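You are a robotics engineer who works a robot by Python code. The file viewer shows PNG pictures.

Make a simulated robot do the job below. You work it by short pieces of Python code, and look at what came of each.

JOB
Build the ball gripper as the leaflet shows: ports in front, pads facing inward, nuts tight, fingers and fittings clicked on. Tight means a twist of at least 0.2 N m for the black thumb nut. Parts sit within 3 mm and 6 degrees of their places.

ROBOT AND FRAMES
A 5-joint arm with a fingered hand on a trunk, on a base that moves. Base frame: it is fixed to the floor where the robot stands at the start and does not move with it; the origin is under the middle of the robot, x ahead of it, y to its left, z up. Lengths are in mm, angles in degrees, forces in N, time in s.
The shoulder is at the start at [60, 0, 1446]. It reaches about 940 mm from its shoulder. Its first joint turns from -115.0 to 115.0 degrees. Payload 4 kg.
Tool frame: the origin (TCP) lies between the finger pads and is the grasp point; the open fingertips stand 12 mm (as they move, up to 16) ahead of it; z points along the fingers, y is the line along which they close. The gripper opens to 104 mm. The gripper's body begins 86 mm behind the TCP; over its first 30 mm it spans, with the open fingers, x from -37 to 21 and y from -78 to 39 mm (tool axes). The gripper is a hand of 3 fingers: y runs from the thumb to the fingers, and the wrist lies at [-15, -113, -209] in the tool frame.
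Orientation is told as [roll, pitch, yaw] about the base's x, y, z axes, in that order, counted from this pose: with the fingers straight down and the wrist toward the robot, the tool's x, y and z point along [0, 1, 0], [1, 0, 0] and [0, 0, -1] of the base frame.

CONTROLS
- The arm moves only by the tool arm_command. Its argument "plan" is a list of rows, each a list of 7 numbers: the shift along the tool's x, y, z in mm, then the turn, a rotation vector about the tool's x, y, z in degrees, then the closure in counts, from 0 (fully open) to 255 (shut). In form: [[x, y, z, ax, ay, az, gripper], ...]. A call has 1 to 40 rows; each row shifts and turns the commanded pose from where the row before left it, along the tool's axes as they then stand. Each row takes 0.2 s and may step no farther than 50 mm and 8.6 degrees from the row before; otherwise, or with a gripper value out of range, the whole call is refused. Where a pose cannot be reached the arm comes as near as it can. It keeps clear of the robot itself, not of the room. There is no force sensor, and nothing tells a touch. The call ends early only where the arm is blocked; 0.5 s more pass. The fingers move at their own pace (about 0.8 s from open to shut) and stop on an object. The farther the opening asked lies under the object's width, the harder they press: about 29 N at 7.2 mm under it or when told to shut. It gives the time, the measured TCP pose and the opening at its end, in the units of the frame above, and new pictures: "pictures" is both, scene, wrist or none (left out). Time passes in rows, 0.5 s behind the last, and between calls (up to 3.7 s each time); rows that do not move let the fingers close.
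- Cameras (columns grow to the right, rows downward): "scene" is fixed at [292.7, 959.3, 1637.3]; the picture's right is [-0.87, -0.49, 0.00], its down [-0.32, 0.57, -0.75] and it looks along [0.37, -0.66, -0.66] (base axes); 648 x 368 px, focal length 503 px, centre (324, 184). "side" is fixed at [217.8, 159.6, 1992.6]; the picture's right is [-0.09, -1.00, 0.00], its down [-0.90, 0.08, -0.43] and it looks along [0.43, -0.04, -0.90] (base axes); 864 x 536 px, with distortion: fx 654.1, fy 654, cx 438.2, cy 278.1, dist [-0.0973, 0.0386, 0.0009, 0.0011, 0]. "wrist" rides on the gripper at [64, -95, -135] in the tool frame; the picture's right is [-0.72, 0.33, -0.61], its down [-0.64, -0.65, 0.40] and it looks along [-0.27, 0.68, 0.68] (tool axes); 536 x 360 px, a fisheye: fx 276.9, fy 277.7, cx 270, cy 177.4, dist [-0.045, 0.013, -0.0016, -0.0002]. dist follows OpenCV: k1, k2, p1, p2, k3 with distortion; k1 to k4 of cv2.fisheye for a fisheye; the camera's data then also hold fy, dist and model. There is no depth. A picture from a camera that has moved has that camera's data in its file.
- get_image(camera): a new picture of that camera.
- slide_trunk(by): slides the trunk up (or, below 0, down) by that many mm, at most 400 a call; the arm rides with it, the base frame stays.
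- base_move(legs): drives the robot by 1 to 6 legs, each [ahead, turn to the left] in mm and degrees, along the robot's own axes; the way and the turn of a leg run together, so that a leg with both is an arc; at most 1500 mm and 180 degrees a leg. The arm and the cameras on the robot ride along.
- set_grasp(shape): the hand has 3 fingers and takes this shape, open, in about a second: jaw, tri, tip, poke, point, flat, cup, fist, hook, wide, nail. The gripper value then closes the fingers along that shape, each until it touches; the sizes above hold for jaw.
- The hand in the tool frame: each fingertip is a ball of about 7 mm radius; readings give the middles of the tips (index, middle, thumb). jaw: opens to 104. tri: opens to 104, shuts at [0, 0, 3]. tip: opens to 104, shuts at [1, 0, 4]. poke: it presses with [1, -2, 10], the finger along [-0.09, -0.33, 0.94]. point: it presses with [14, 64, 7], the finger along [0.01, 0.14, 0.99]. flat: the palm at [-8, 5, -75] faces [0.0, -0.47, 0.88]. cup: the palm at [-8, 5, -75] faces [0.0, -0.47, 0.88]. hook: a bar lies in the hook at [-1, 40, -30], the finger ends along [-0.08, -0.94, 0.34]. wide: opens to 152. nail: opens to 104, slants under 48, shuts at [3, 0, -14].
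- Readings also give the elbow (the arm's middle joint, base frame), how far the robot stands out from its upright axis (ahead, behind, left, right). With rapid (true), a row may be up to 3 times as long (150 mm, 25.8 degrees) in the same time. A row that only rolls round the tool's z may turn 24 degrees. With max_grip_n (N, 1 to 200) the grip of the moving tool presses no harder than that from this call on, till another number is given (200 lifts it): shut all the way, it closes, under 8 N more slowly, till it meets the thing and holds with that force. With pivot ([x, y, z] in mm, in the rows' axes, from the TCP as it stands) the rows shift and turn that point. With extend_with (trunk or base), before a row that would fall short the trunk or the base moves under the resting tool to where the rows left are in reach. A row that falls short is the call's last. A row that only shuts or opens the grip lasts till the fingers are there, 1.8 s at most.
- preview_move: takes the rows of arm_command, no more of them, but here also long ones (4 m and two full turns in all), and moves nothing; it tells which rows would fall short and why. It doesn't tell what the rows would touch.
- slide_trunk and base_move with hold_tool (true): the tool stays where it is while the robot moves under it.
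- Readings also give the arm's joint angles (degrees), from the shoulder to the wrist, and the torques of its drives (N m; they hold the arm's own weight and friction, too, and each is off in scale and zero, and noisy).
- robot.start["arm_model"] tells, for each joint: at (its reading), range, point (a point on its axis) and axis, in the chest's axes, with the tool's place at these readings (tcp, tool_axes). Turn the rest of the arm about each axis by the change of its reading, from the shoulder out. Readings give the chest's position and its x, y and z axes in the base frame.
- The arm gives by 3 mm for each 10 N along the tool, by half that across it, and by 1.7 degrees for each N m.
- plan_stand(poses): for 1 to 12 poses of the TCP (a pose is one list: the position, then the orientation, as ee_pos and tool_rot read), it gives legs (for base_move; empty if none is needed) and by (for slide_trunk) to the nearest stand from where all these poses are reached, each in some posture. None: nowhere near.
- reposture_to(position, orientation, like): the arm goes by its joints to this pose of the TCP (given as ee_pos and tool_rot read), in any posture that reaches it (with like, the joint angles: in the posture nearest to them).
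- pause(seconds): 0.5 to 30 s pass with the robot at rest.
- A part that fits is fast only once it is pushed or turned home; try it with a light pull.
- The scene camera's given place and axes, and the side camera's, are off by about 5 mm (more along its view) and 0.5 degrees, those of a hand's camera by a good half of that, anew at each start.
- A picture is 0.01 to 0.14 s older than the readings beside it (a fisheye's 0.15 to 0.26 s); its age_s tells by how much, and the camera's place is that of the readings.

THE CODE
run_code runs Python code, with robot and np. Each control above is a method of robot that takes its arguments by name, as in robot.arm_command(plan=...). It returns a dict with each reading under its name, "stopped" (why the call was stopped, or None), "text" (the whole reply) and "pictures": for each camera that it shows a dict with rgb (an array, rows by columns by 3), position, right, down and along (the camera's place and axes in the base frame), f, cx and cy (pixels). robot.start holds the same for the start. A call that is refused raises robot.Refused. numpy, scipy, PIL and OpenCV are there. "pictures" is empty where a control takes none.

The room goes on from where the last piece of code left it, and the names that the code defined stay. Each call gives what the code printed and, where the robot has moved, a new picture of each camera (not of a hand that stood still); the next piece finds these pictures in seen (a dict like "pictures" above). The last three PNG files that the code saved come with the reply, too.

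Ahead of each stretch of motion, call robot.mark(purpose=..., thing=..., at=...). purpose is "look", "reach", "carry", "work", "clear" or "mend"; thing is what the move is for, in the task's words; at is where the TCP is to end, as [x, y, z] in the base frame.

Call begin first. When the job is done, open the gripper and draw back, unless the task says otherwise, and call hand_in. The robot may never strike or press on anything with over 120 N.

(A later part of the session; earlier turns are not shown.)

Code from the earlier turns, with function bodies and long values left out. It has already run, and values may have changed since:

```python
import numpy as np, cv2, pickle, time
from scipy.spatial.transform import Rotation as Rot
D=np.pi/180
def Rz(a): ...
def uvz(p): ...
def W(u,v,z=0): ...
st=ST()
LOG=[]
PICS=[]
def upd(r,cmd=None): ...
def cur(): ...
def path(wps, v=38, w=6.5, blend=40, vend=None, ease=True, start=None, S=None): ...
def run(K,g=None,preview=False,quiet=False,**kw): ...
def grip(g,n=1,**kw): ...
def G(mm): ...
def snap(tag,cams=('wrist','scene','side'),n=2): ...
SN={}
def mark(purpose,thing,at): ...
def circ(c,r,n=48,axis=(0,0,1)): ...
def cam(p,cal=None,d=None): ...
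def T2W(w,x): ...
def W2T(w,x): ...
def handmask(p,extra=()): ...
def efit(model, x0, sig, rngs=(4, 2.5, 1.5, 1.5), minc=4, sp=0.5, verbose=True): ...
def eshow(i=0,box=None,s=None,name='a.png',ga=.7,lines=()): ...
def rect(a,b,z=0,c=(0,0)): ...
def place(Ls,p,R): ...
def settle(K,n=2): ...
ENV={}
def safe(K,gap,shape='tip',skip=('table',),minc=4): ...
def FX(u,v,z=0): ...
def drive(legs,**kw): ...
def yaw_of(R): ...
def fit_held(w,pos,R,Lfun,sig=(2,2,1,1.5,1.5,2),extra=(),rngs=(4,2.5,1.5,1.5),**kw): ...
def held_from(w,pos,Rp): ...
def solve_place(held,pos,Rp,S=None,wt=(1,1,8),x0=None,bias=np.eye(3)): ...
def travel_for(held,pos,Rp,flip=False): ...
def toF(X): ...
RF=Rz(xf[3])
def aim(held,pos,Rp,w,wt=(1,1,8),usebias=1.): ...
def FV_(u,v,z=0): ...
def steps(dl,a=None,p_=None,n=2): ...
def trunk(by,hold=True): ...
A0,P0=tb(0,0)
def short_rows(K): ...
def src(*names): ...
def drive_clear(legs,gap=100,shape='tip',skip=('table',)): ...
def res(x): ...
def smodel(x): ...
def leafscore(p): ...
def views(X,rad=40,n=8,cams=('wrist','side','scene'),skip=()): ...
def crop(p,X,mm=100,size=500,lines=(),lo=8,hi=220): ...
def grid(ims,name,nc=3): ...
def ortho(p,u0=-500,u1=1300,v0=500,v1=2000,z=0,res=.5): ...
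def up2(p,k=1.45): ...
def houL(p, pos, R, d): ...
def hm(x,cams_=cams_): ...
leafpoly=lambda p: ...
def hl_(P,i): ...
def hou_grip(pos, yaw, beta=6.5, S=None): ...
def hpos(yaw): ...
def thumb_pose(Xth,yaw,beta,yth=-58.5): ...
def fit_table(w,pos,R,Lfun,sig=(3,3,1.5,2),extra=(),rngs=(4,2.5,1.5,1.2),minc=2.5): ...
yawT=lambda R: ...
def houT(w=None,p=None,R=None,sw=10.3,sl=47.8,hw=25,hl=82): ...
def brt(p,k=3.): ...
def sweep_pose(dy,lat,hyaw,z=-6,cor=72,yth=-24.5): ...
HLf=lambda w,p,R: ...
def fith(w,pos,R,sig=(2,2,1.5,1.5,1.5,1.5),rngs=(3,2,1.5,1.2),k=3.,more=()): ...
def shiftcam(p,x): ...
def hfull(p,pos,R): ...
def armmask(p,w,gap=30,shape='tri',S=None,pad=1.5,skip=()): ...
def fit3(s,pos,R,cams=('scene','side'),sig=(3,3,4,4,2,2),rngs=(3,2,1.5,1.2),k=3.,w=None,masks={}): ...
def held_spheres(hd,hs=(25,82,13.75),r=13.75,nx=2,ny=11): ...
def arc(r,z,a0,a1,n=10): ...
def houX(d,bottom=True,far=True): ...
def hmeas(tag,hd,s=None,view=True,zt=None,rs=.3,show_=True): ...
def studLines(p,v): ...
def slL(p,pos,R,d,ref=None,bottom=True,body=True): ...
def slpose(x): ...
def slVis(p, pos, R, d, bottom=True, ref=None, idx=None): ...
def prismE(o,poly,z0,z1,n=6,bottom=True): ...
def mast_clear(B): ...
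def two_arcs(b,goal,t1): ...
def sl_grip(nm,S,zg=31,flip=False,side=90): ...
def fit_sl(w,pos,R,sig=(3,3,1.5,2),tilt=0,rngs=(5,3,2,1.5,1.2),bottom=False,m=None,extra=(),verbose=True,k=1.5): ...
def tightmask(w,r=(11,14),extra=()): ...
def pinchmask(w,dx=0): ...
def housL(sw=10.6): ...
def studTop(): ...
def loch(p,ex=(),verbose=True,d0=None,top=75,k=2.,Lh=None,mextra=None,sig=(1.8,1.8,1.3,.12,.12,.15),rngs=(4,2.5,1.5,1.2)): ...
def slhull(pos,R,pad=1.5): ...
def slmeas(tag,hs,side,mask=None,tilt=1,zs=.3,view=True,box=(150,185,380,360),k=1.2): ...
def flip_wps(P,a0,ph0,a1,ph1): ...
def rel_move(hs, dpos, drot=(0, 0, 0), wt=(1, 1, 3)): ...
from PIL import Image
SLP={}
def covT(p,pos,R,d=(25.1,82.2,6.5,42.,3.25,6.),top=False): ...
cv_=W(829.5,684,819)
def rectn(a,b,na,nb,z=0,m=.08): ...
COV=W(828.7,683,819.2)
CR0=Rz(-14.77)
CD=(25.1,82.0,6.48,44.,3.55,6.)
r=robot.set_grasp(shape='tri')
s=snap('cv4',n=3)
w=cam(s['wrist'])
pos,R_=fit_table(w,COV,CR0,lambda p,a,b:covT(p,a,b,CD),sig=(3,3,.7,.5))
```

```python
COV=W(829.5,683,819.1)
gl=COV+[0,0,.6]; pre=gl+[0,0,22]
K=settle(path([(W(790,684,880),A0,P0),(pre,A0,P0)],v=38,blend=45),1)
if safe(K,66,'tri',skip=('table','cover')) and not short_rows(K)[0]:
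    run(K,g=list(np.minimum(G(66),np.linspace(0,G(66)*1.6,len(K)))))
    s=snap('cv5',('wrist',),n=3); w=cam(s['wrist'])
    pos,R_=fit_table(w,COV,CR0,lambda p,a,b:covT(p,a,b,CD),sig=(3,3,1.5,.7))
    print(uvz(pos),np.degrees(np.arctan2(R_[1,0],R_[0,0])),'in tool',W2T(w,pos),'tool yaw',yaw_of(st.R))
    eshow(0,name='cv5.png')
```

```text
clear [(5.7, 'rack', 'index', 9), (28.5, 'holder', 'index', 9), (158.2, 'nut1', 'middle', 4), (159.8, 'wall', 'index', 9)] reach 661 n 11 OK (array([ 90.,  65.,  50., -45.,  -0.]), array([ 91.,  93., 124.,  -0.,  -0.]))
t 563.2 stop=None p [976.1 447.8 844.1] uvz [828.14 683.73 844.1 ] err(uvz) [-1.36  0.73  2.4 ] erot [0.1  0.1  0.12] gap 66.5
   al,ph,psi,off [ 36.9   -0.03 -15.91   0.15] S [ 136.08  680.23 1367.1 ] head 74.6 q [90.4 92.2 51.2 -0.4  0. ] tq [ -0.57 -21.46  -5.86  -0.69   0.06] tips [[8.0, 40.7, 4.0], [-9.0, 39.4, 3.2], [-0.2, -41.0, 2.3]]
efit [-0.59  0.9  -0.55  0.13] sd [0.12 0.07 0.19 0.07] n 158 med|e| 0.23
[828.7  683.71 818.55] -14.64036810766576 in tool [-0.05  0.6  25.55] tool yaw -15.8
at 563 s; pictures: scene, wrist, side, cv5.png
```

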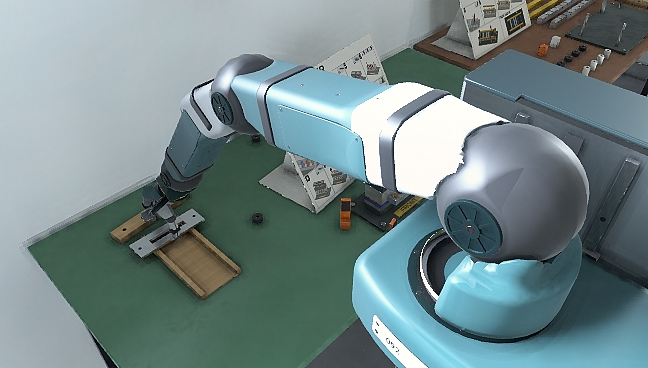

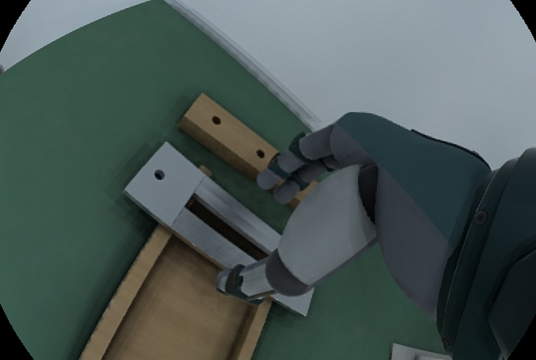

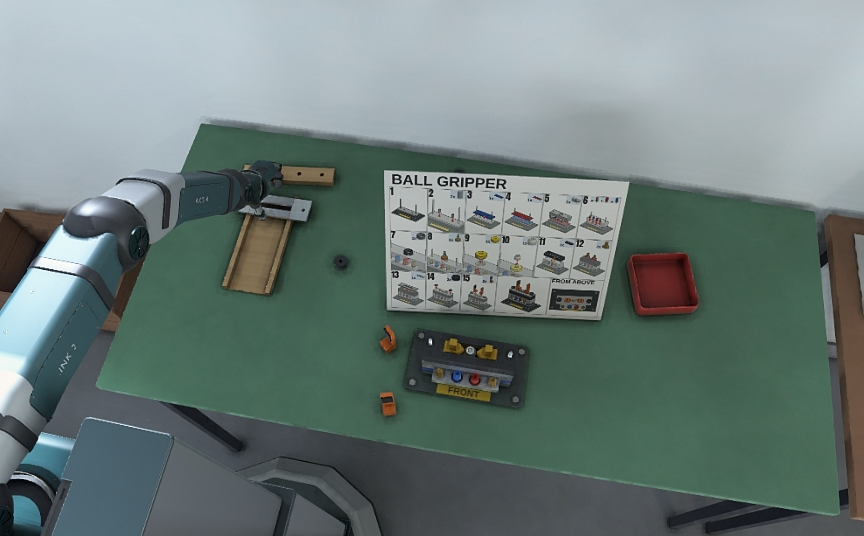

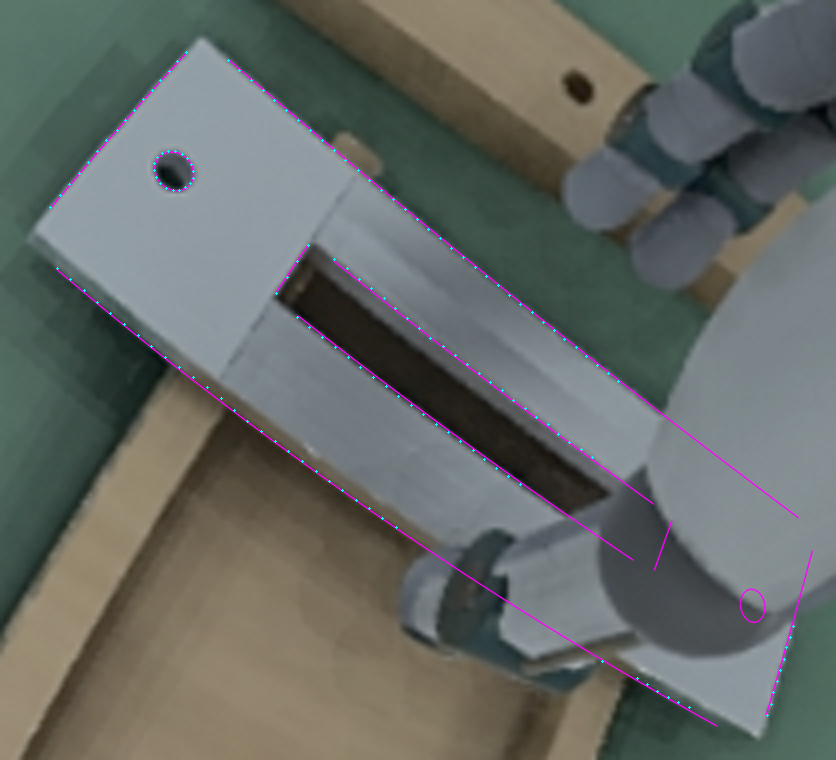

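```python
gl=W(829.3,683.2,818.3)
K=settle(path([(gl,A0,P0)],v=14),1)
run(K)
s=snap('cv6',('wrist',),n=2); w=cam(s['wrist'])
pos,R_=fit_table(w,pos,R_,lambda p,a,b:covT(p,a,b,CD),sig=(3,3,1.5,.7)); h=W2T(w,pos); print('in tool',h)
if abs(h[2]-.5)<1.3 and abs(h[0])<3 and abs(h[1])<3:
    grip(255,1,max_grip_n=20)
    s=snap('cv7',('wrist',),n=2); w=cam(s['wrist'])
    pos,R_=fit_held(w,pos,R_,lambda p,a,b:covT(p,a,b,CD)); hC=held_from(w,pos,R_); print(hC[0],Rot.from_matrix(R_).as_euler('xyz',degrees=True),yaw_of(st.R))
eshow(0,name='cv7.png')
```

```text
t 564.4 stop=None p [974.5 447.6 818.6] uvz [826.64 683.13 818.6 ] err(uvz) [-2.66 -0.07  0.3 ] erot [0.1  0.1  0.11] gap 66.5
   al,ph,psi,off [ 36.9   -0.07 -15.96   0.18] S [ 136.01  680.11 1367.11] head 74.6 q [90.4 97.5 44.7  0.9  0. ] tq [ -0.37 -21.01  -6.09  -0.72   0.05] tips [[8.0, 40.7, 4.0], [-9.0, 39.4, 3.2], [-0.2, -41.0, 2.3]]
efit [-1.1  -1.42 -0.25 -0.06] sd [0.09 0.06 0.12 0.06] n 155 med|e| 0.24
in tool [-1.05  1.38  0.3 ]
t 566.1 stop=None p [974.7 447.7 818.7] uvz [826.81 683.27 818.7 ] err(uvz) [-2.49  0.07  0.4 ] erot [0.1  0.1  0.11] gap 43.3
   al,ph,psi,off [ 36.9   -0.06 -15.96   0.17] S [ 136.2   680.16 1367.1 ] head 74.6 q [90.4 97.5 44.7  0.8  0. ] tq [ -0.42 -21.    -5.98  -0.55   0.03] tips [[9.5, 29.6, 3.8], [-8.7, 30.1, 3.8], [0.3, -29.6, 3.0]]
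efit [ 0.32  0.4   1.15 -0.2   0.41  0.12] sd [0.17 0.07 0.23 0.27 0.29 0.13] n 147 med|e| 0.14
[-0.73  1.41 -0.74] [ -0.3    0.35 -14.58] -15.8
at 566 s; pictures: scene, wrist, side, cv7.png
```

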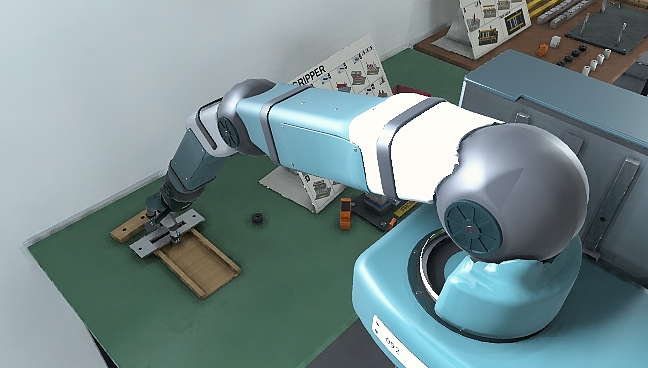

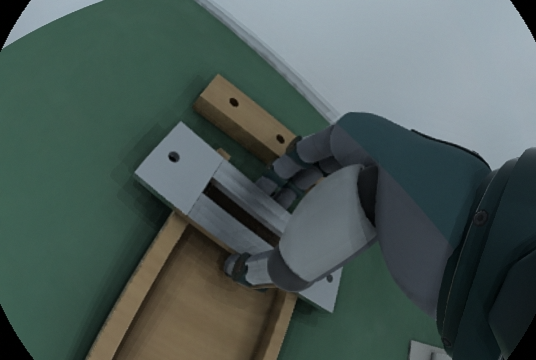

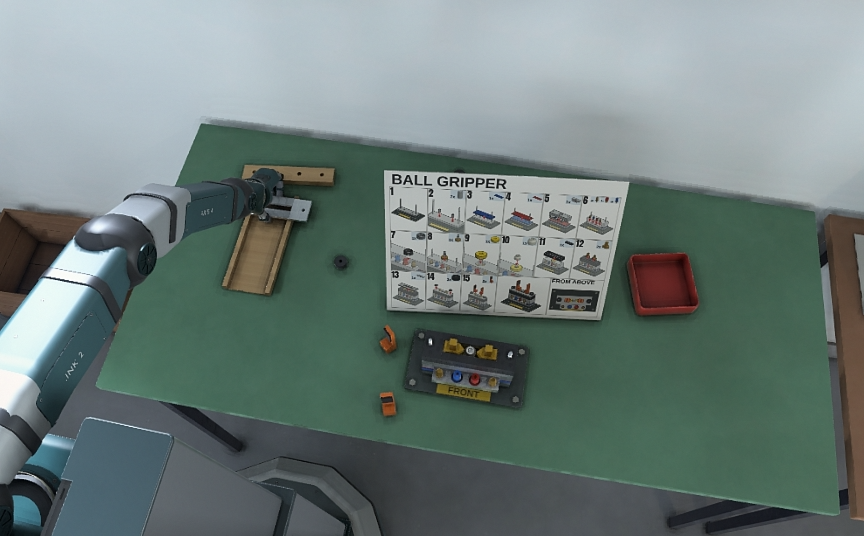

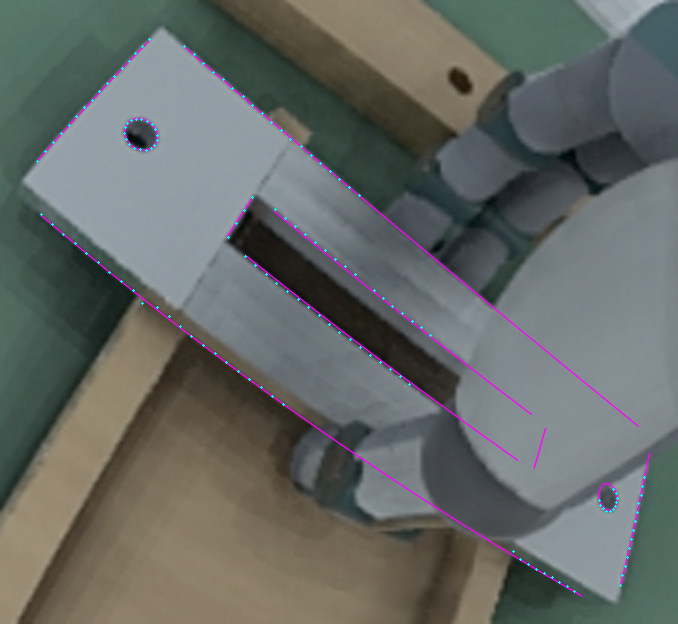

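```python
ENV.pop('cover',None)
src('held_spheres')
zc=131
tr=travel_for(hC,FX(0,0,zc),RF); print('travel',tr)
S2=st.S+tr*np.array([np.cos(st.head*D),np.sin(st.head*D),0])
gl,al2,ph2,e=solve_place(hC,FX(0,0,zc),RF,S2); pre=gl-(S2-st.S); k=cur(); print(uvz(pre),al2,ph2,e)
K=settle(path([(st.cp+W(-8,0,65),k[3],k[4]),(pre,al2,ph2)],blend=45,v=32),1)
if safe(K[2:],44,'tri') and not short_rows(K)[0]:
    mark('carry','grey slotted cover',FX(0,0,80.5))
    run(K)
    s=snap('cv8',('wrist',),n=3); w=cam(s['wrist'])
    pos,R_=fit_held(w,T2W(w,hC[0]),w['tR']@hC[1],lambda p,a,b:covT(p,a,b,CD)); h2=held_from(w,pos,R_)
    print(h2[0],hC[0],Rot.from_matrix(h2[1]@hC[1].T).as_rotvec()/D); eshow(0,name='cv8.png')
    print('travel',travel_for(h2,FX(0,0,zc),RF))
```

```text
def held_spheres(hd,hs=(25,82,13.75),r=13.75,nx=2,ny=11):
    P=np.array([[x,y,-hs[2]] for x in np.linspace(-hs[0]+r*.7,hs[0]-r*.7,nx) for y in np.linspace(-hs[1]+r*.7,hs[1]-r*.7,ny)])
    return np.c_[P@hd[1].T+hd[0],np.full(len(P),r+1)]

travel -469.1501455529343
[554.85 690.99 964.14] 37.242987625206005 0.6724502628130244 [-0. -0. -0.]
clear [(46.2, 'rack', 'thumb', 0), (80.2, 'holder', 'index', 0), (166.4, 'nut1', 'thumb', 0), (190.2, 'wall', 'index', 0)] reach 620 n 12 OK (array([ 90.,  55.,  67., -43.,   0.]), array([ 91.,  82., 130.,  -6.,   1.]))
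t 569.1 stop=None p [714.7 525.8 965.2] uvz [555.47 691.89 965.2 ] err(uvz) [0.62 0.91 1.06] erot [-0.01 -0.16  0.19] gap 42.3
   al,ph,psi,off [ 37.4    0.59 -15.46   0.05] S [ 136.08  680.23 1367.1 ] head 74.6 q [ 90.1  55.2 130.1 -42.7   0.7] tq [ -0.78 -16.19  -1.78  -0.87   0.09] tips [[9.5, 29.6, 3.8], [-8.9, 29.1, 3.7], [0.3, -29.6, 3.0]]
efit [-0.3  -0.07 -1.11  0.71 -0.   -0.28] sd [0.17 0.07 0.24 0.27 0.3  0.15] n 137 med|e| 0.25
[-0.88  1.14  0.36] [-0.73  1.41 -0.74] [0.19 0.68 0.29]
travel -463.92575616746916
at 569 s; pictures: scene, wrist, side, cv8.png
```

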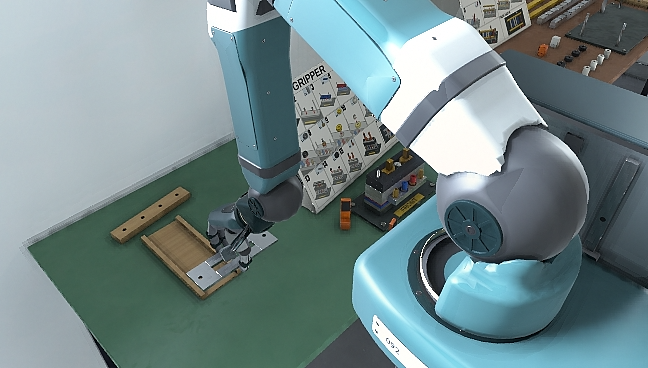

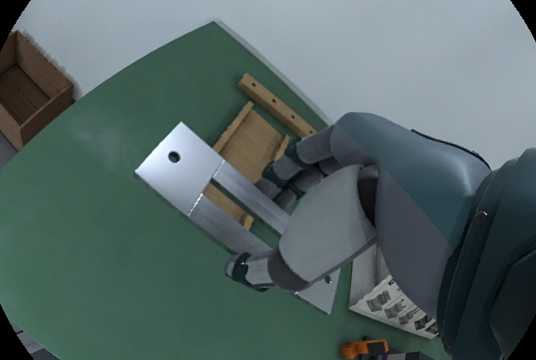

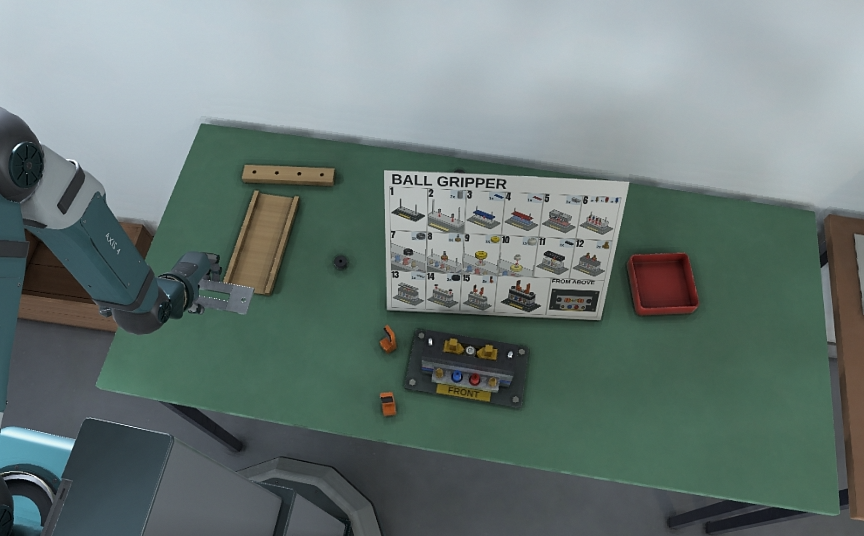

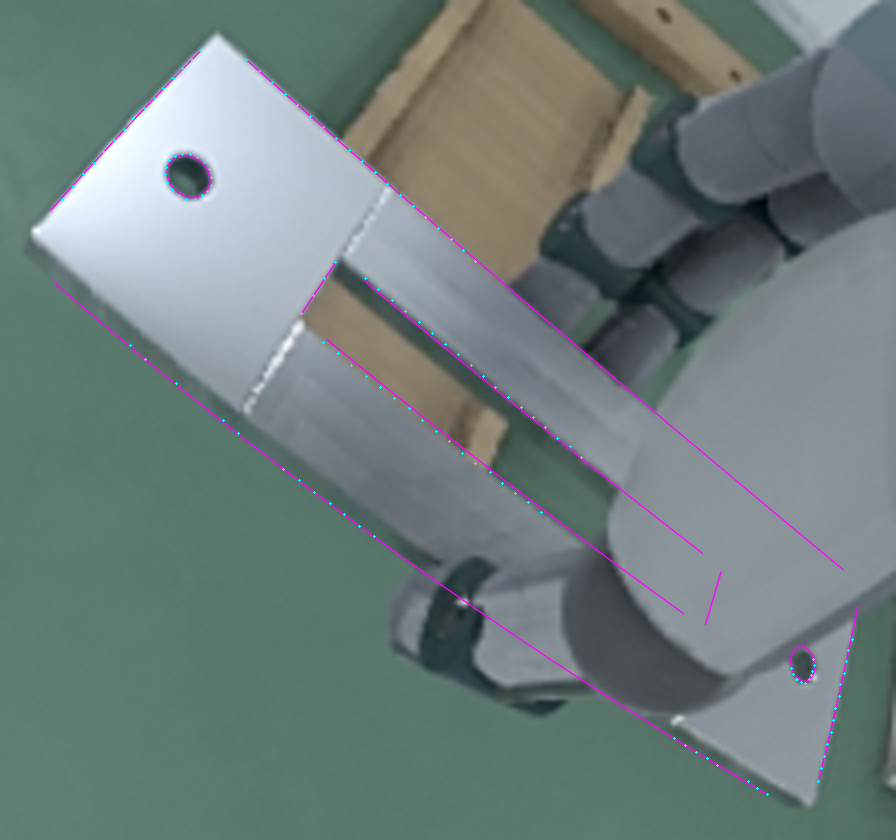

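```python
hC=h2
HELD=held_spheres(hC,hs=(25,82,3),r=3,nx=5,ny=17)
dc=drive_clear([(-465,0)],44,'tri'); print(dc)
if dc[0][0][0]>10:
    drive([(-465,0)])
    print(solve_place(hC,FX(0,0,zc),RF))
    s=snap('cv9',n=3); w=cam(s['wrist'])
    Image.fromarray(np.hstack([crop(w,FX(0,10,95),95,900),crop(s['scene'],FX(0,0,95),95,900)])).save('cv9.png')
```

```text
([(20.7, 'postR', 'held'), (21.2, 'postR', 'held')], 47.7, array([131.28, 155.25,  89.51]))
t 571.9 stop=None p [591.8  85.7 963.2] uvz [549.87 234.99 963.2 ] err(uvz) [ 1.    2.25 -0.37] erot [-0.04  0.16  0.02] gap 42.3
   al,ph,psi,off [ 37.1    0.82 -15.77  -0.12] S [ 130.9   226.18 1365.96] head 74.1 q [ 90.   55.3 130.1 -42.7   0.7] tq [  0.33 -15.65  -1.6   -1.01   0.02] tips [[9.5, 29.6, 3.8], [-8.9, 29.1, 3.7], [0.3, -29.6, 3.0]]
base [129.52 166.19  88.97] cmd off [ 37.26   0.51 -16.21   0.16]
(array([589.65,  72.83, 965.22]), np.float64(37.41815403346973), np.float64(-1.9668111288759826), array([-0.92,  0.05, -0.01]))
at 572 s; pictures: scene, wrist, side, cv9.png
```

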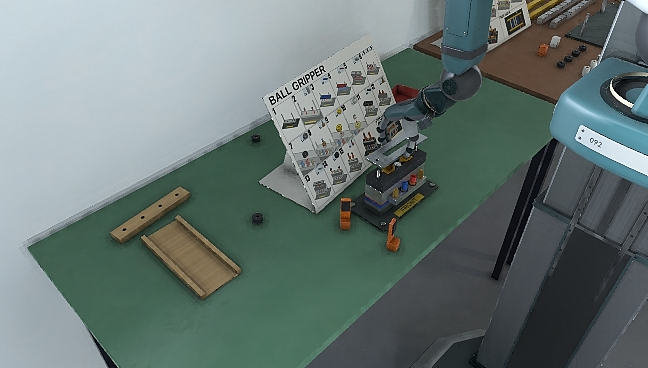

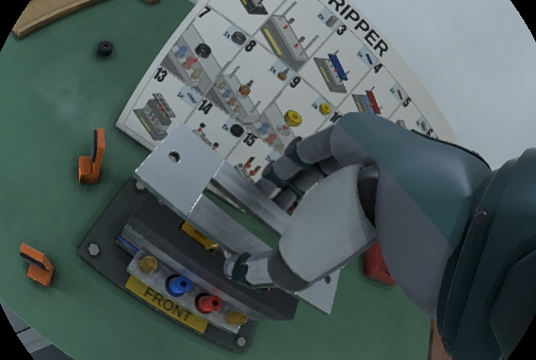

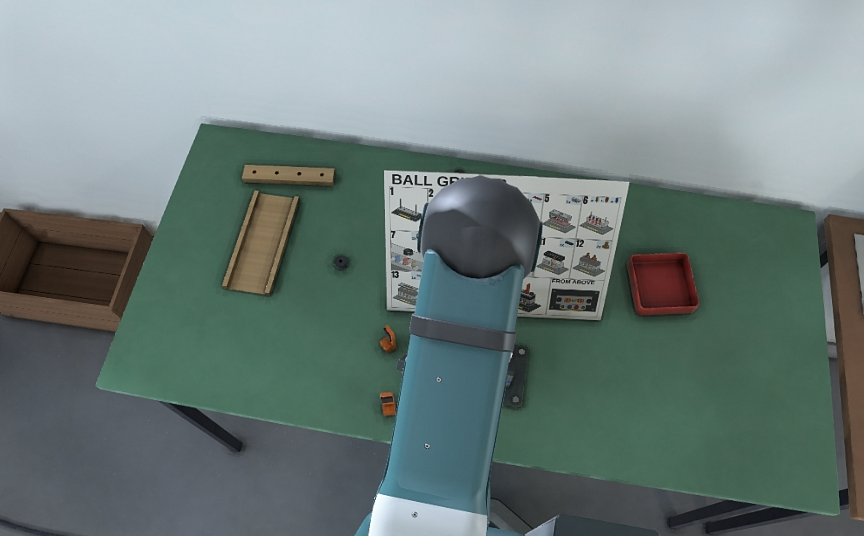

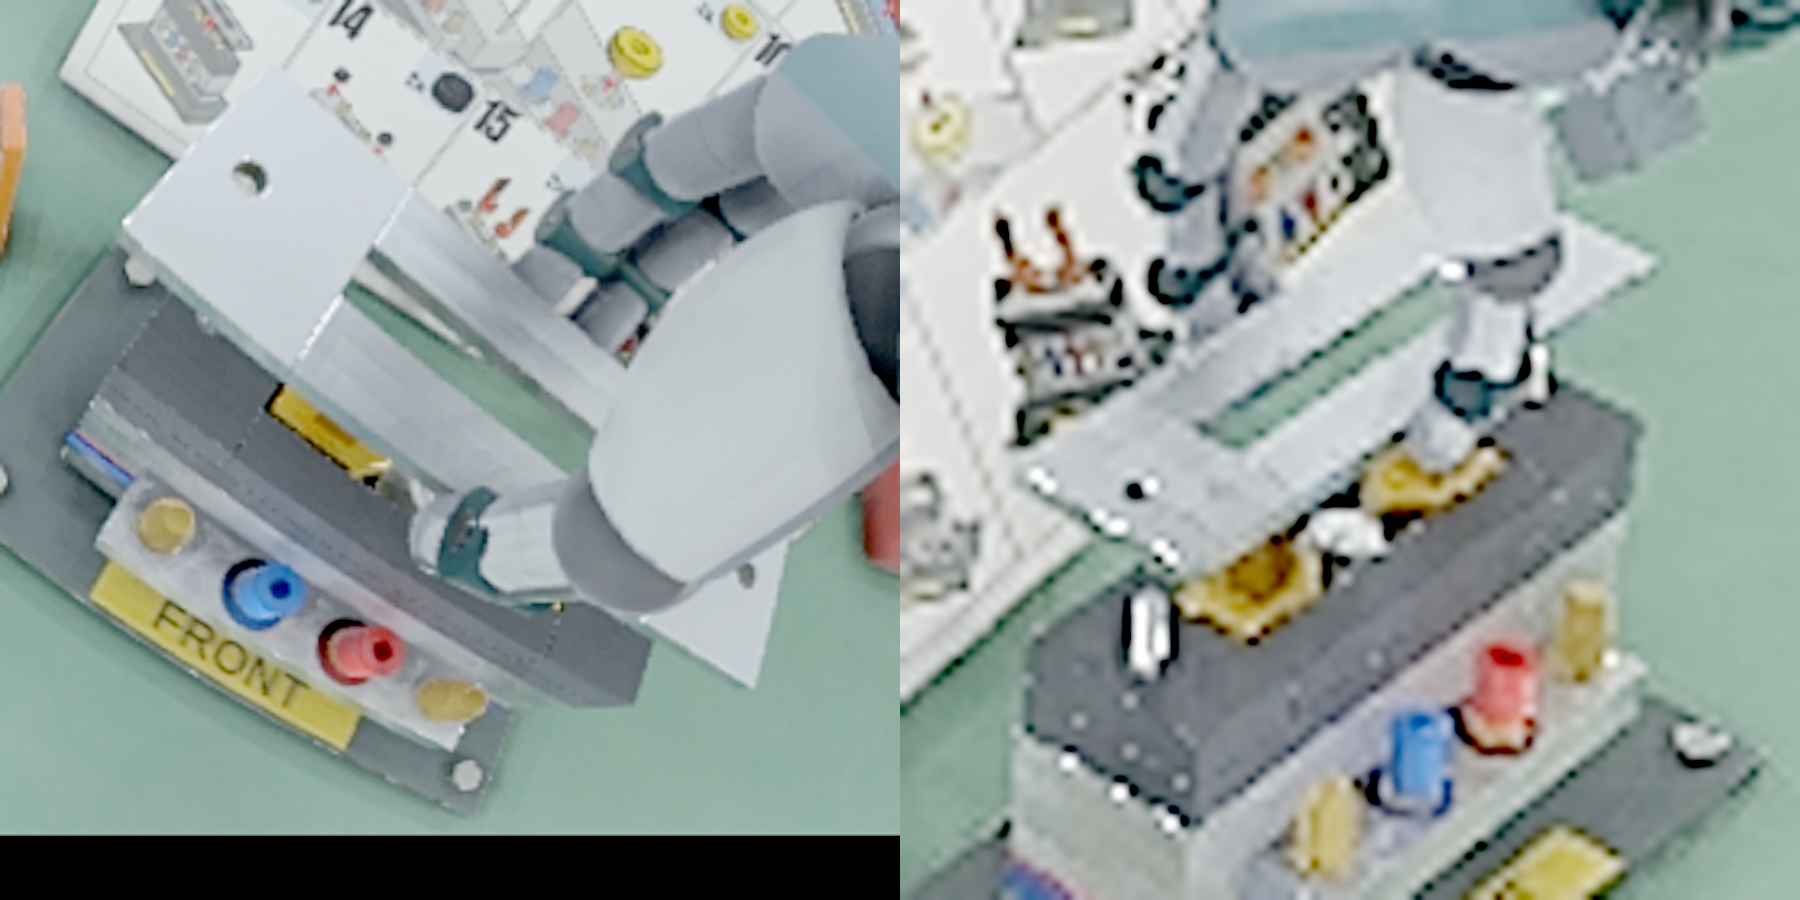

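```python
def covmeas(p,hC,d0=None,name=None,sig=(1.5,1.5,1,1,1,1),lsig=(1.8,1.8,1.3,.12,.12,.15),verbose=True):
    p.pop('d',None); w=cam(p)
    pos,R_=fit_held(w,T2W(w,hC[0]),w['tR']@hC[1],lambda p,a,b:covT(p,a,b,CD),sig=sig,verbose=verbose); h=held_from(w,pos,R_)
    im1=eshow(0,name=None) if name else None
    box=np.array([[a*27,b*84,z] for a in(-1,1) for b in(-1,1) for z in(1,-7)])
    d0_=np.r_[FV_(0,.8,.4),0,0,0] if d0 is None else d0; c0=cam(p,None,d0_)
    ex=[[place([box],T2W(c0,h[0]),c0['tR']@h[1])[0]]]
    w=loch(p,ex,d0=d0_,sig=lsig,verbose=verbose)
    pos,R_=T2W(w,h[0]),w['tR']@h[1]
    rv=RF.T@Rot.from_matrix(R_@RF.T).as_rotvec()/D
    print('cover top F',toF(pos),'rot',rv,'held',h[0],'slot@L',toF(pos+R_@[0,30,-6]),'slot@R',toF(pos+R_@[0,-32,-6]))
    print('   holeL',toF(pos+R_@[0,70,-6]),'holeR',toF(pos+R_@[0,-70,-6]),'true-cmd',toF(w['tp'])-toF(st.cp))
    if name:
        ims=[eshow(0,name=None,box=(70,110,350,360),s=3),eshow(1,name=None,box=(70,110,350,360),s=3)]
        Image.fromarray(np.hstack(ims)).save(name)
    return w,h
w,h=covmeas(SN['cv9']['wrist'],hC,name='cv10.png')
```

```text
efit [-0.13  0.01  0.13  0.11 -0.15  0.03] sd [0.17 0.08 0.24 0.26 0.3  0.13] n 146 med|e| 0.21
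efit [-1.   -1.09  1.51 -0.02 -0.    0.01] sd [0.17 0.19 0.28 0.08 0.06 0.06] n 150 med|e| 0.16
cover top F [ -2.05  11.64 130.59] rot [ 0.82  0.19 -0.66] held [-0.91  1.01  0.23] slot@L [ -1.72  41.73 125.02] slot@R [ -2.44 -20.26 124.14]
   holeL [ -1.26  81.72 125.59] holeR [ -2.88 -58.26 123.6 ] true-cmd [0.31 0.93 1.15]
at 572 s; pictures: cv10.png
```

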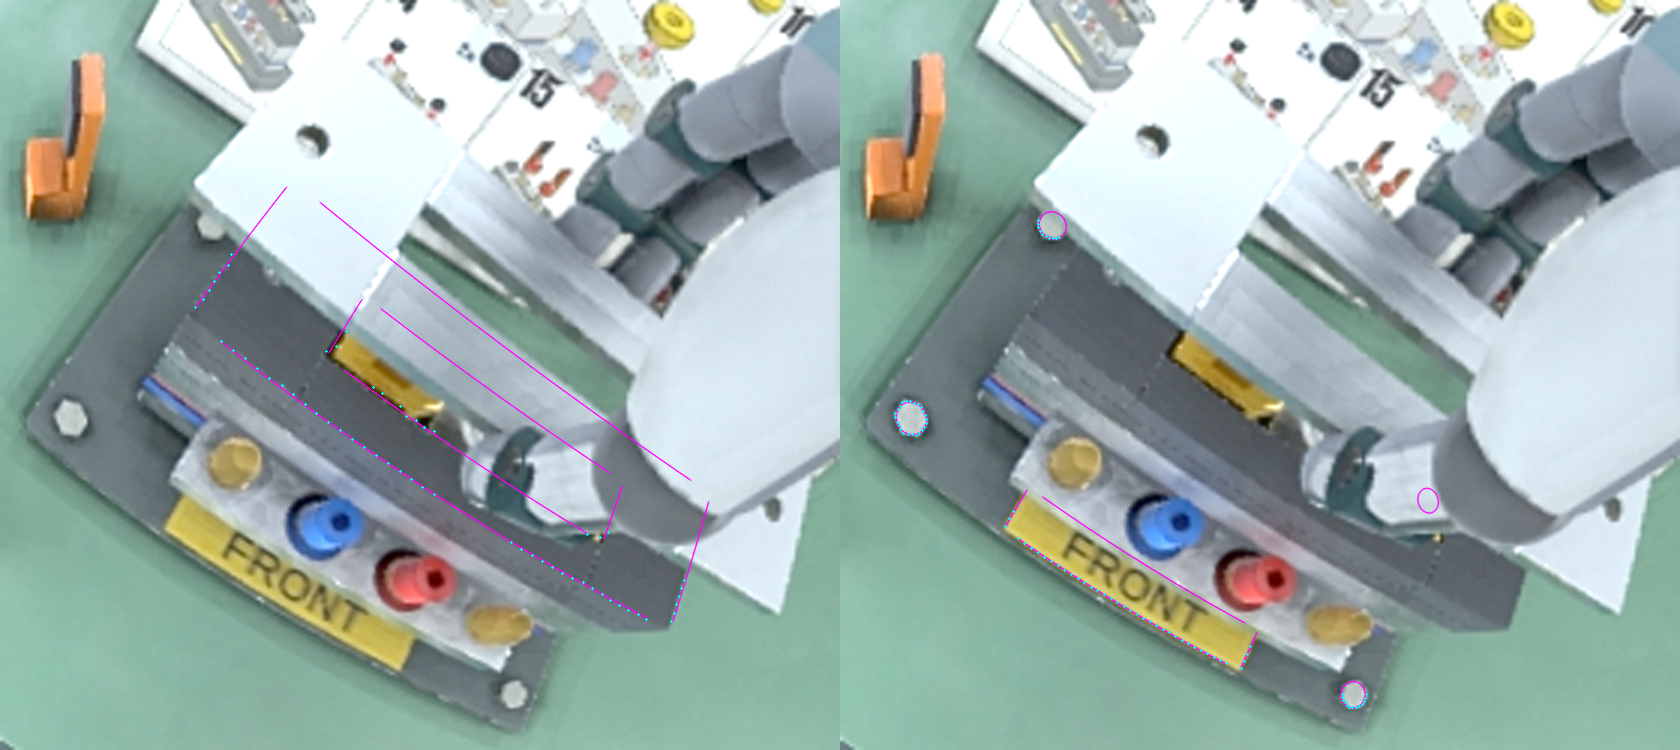

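```python
hC=h
gl,a,p_=aim(hC,FX(0.3,-0.2,110),RF,w,wt=(1,2,8),usebias=0.7)
k=cur()
K=settle(path([(gl+[0,0,8],a,p_),(gl,a,p_)],v=12,blend=6),2)
run(K)
s=snap('cv11',n=3); w,h=covmeas(s['wrist'],hC,d0=SN['cv9']['wrist']['d'],name='cv11.png')
posts=[rect(5.75,5.75,0)]
Lp=sum([place(rect(5.75,5.75,40.5),*SLP[k_]) for k_ in 'LR'],[])+studTop()
Image.fromarray(np.hstack([crop(w,FX(0,45,100),45,900,lines=Lp),crop(s['scene'],FX(0,0,95),95,900)])).save('cv12.png')
```

```text
aim: move [  2.43 -11.57 -20.28] al,ph 37.488109663046174 -1.9188176990259533 rest rot [-0.8   0.01 -0.01]
t 573.9 stop=None p [590.7  71.8 942.8] uvz [552.38 221.27 942.8 ] err(uvz) [ 1.07  0.1  -0.49] erot [ 0.07 -0.03 -0.05] gap 42.3
   al,ph,psi,off [ 37.51  -1.87 -17.52   0.05] S [ 130.74  226.35 1365.1 ] head 74.1 q [ 91.5  59.2 127.5 -44.2  -1.7] tq [ -0.13 -15.75  -1.83  -0.91   0.02] tips [[9.5, 29.6, 3.8], [-8.9, 29.1, 3.7], [0.3, -29.6, 3.0]]
efit [-0.08  0.06  0.13  0.05 -0.06  0.02] sd [0.16 0.07 0.23 0.25 0.3  0.12] n 148 med|e| 0.20
efit [-0.56  1.93  1.14 -0.03  0.01  0.09] sd [0.18 0.18 0.29 0.08 0.07 0.06] n 140 med|e| 0.19
cover top F [  0.03   1.   109.98] rot [-0.64 -0.2  -0.06] held [-0.88  0.92  0.1 ] slot@L [  0.08  30.94 103.64] slot@R [  0.01 -31.06 104.34]
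   holeL [  0.13  70.93 103.19] holeR [ -0.03 -69.06 104.76] true-cmd [0.03 1.83 0.65]
at 574 s; pictures: scene, wrist, side, cv11.png, cv12.png
```

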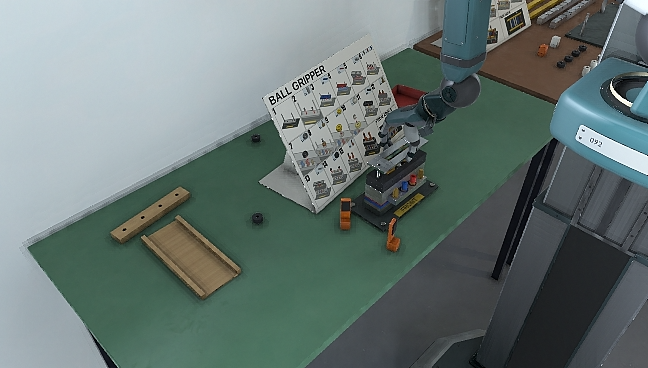

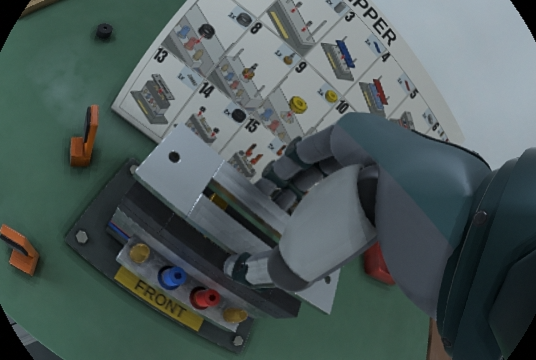

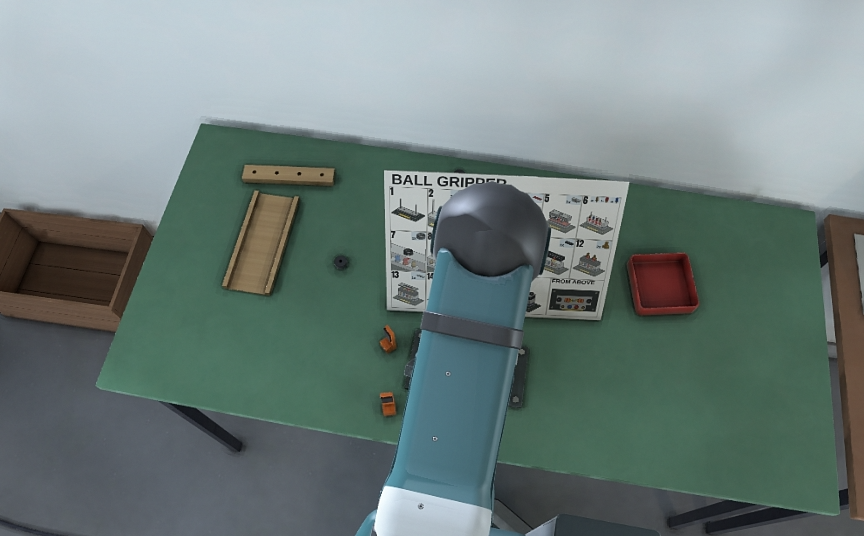

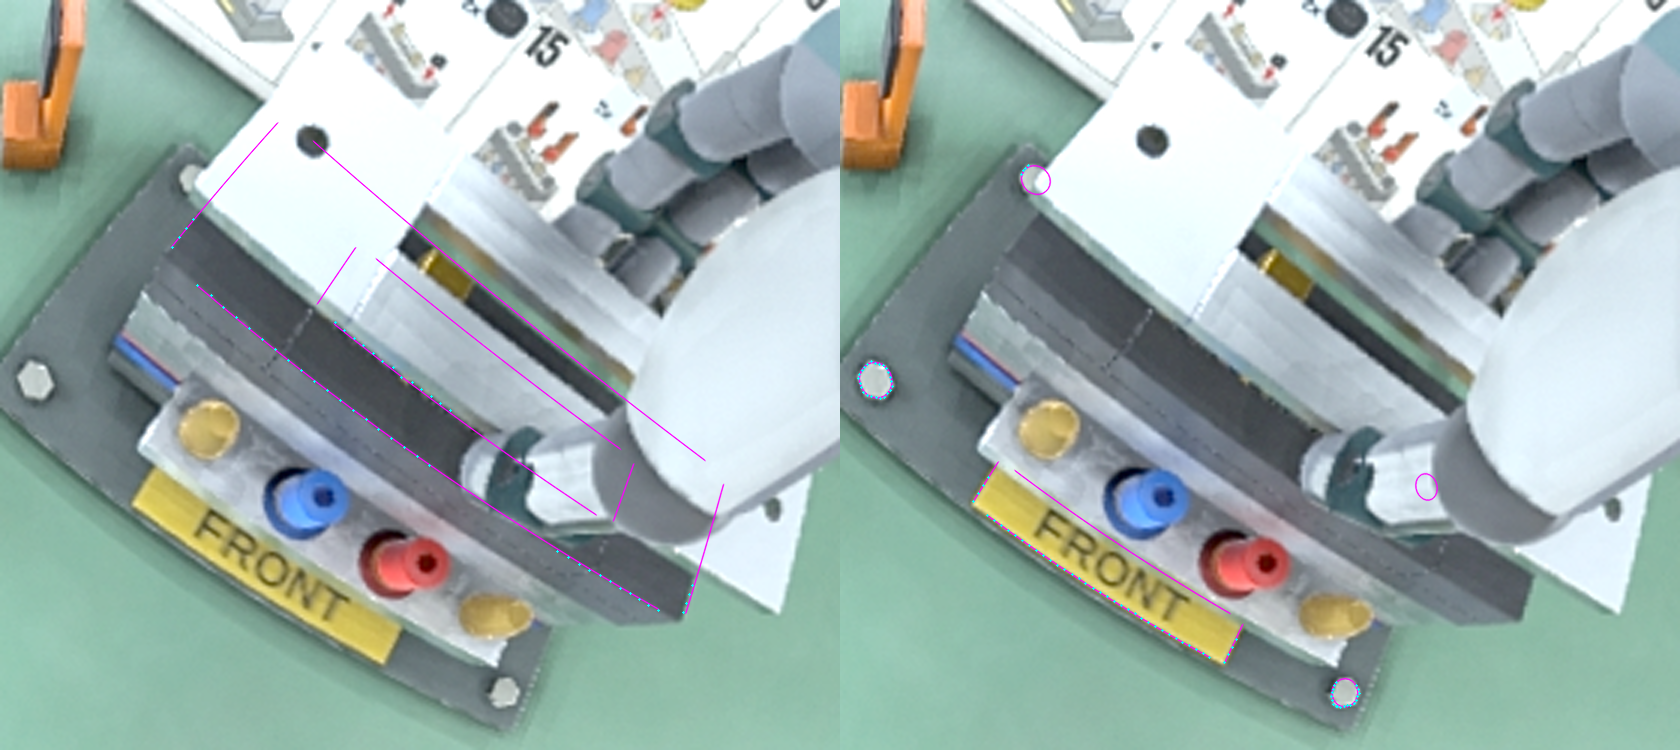

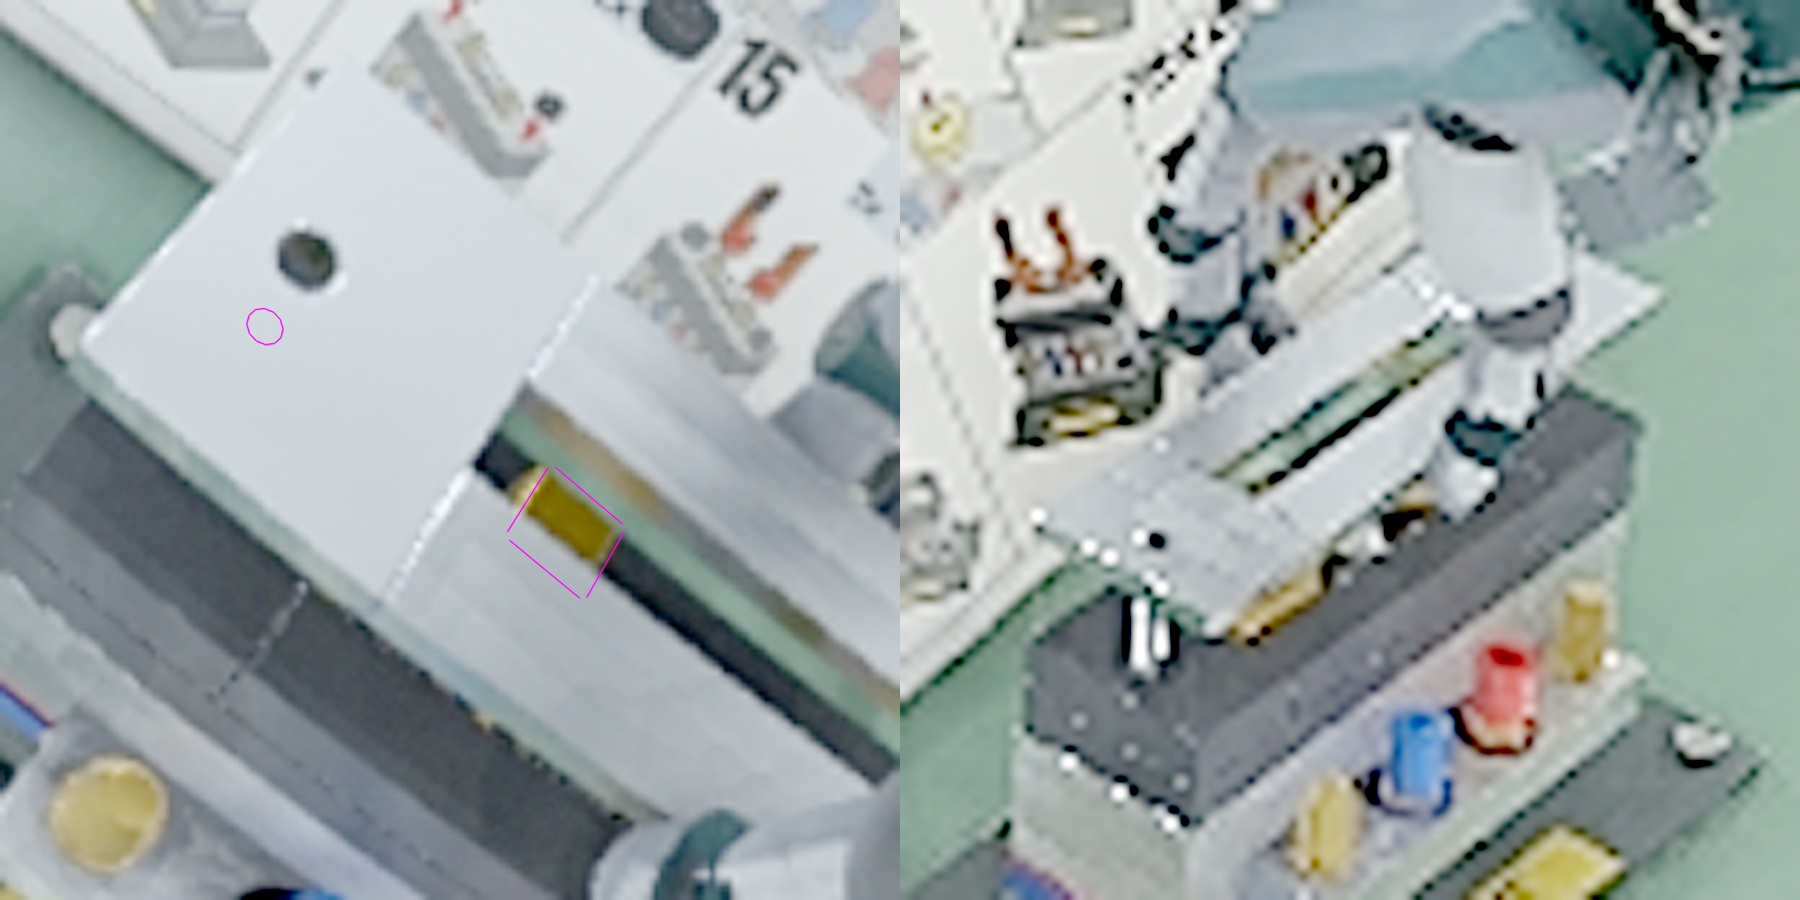

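```python
hC=h
run(steps([(0.3,-1.1,-1.5),(0.3,-1.1,-4),(0.3,-1.1,-6.5)],n=1))
s=snap('cv13',('wrist',),n=3); w,h=covmeas(s['wrist'],hC,d0=SN['cv11']['wrist']['d'])
Image.fromarray(np.hstack([crop(w,FX(0,45,100),45,900,lines=Lp),crop(w,FX(0,-60,100),45,900,lines=Lp)])).save('cv13.png')
```

```text
t 574.9 stop=None p [589.4  72.  937.8] uvz [551.07 221.13 937.8 ] err(uvz) [-0.54  1.06  1.01] erot [ 0.08 -0.13  0.  ] gap 42.3
   al,ph,psi,off [ 37.61  -1.78 -17.51  -0.02] S [ 130.64  226.32 1365.1 ] head 74.1 q [ 91.7  60.2 127.  -44.7  -1.8] tq [ -0.76 -15.88  -1.71  -0.99   0.08] tips [[9.5, 29.6, 3.8], [-8.9, 29.1, 3.7], [0.3, -29.6, 3.0]]
efit [-0.05  0.01  0.05  0.12  0.15  0.04] sd [0.16 0.07 0.23 0.25 0.3  0.12] n 148 med|e| 0.18
efit [ 1.16 -0.27  1.75  0.01  0.12  0.06] sd [0.15 0.19 0.24 0.08 0.06 0.06] n 147 med|e| 0.17
cover top F [  0.9   -0.83 105.64] rot [-0.55 -0.01 -0.15] held [-0.89  0.88  0.05] slot@L [ 0.98 29.11 99.35] slot@R [  0.82 -32.89  99.94]
   holeL [ 1.09 69.11 98.96] holeR [  0.71 -70.89 100.31] true-cmd [0.65 1.09 2.76]
at 575 s; pictures: scene, wrist, side, cv13.png
```

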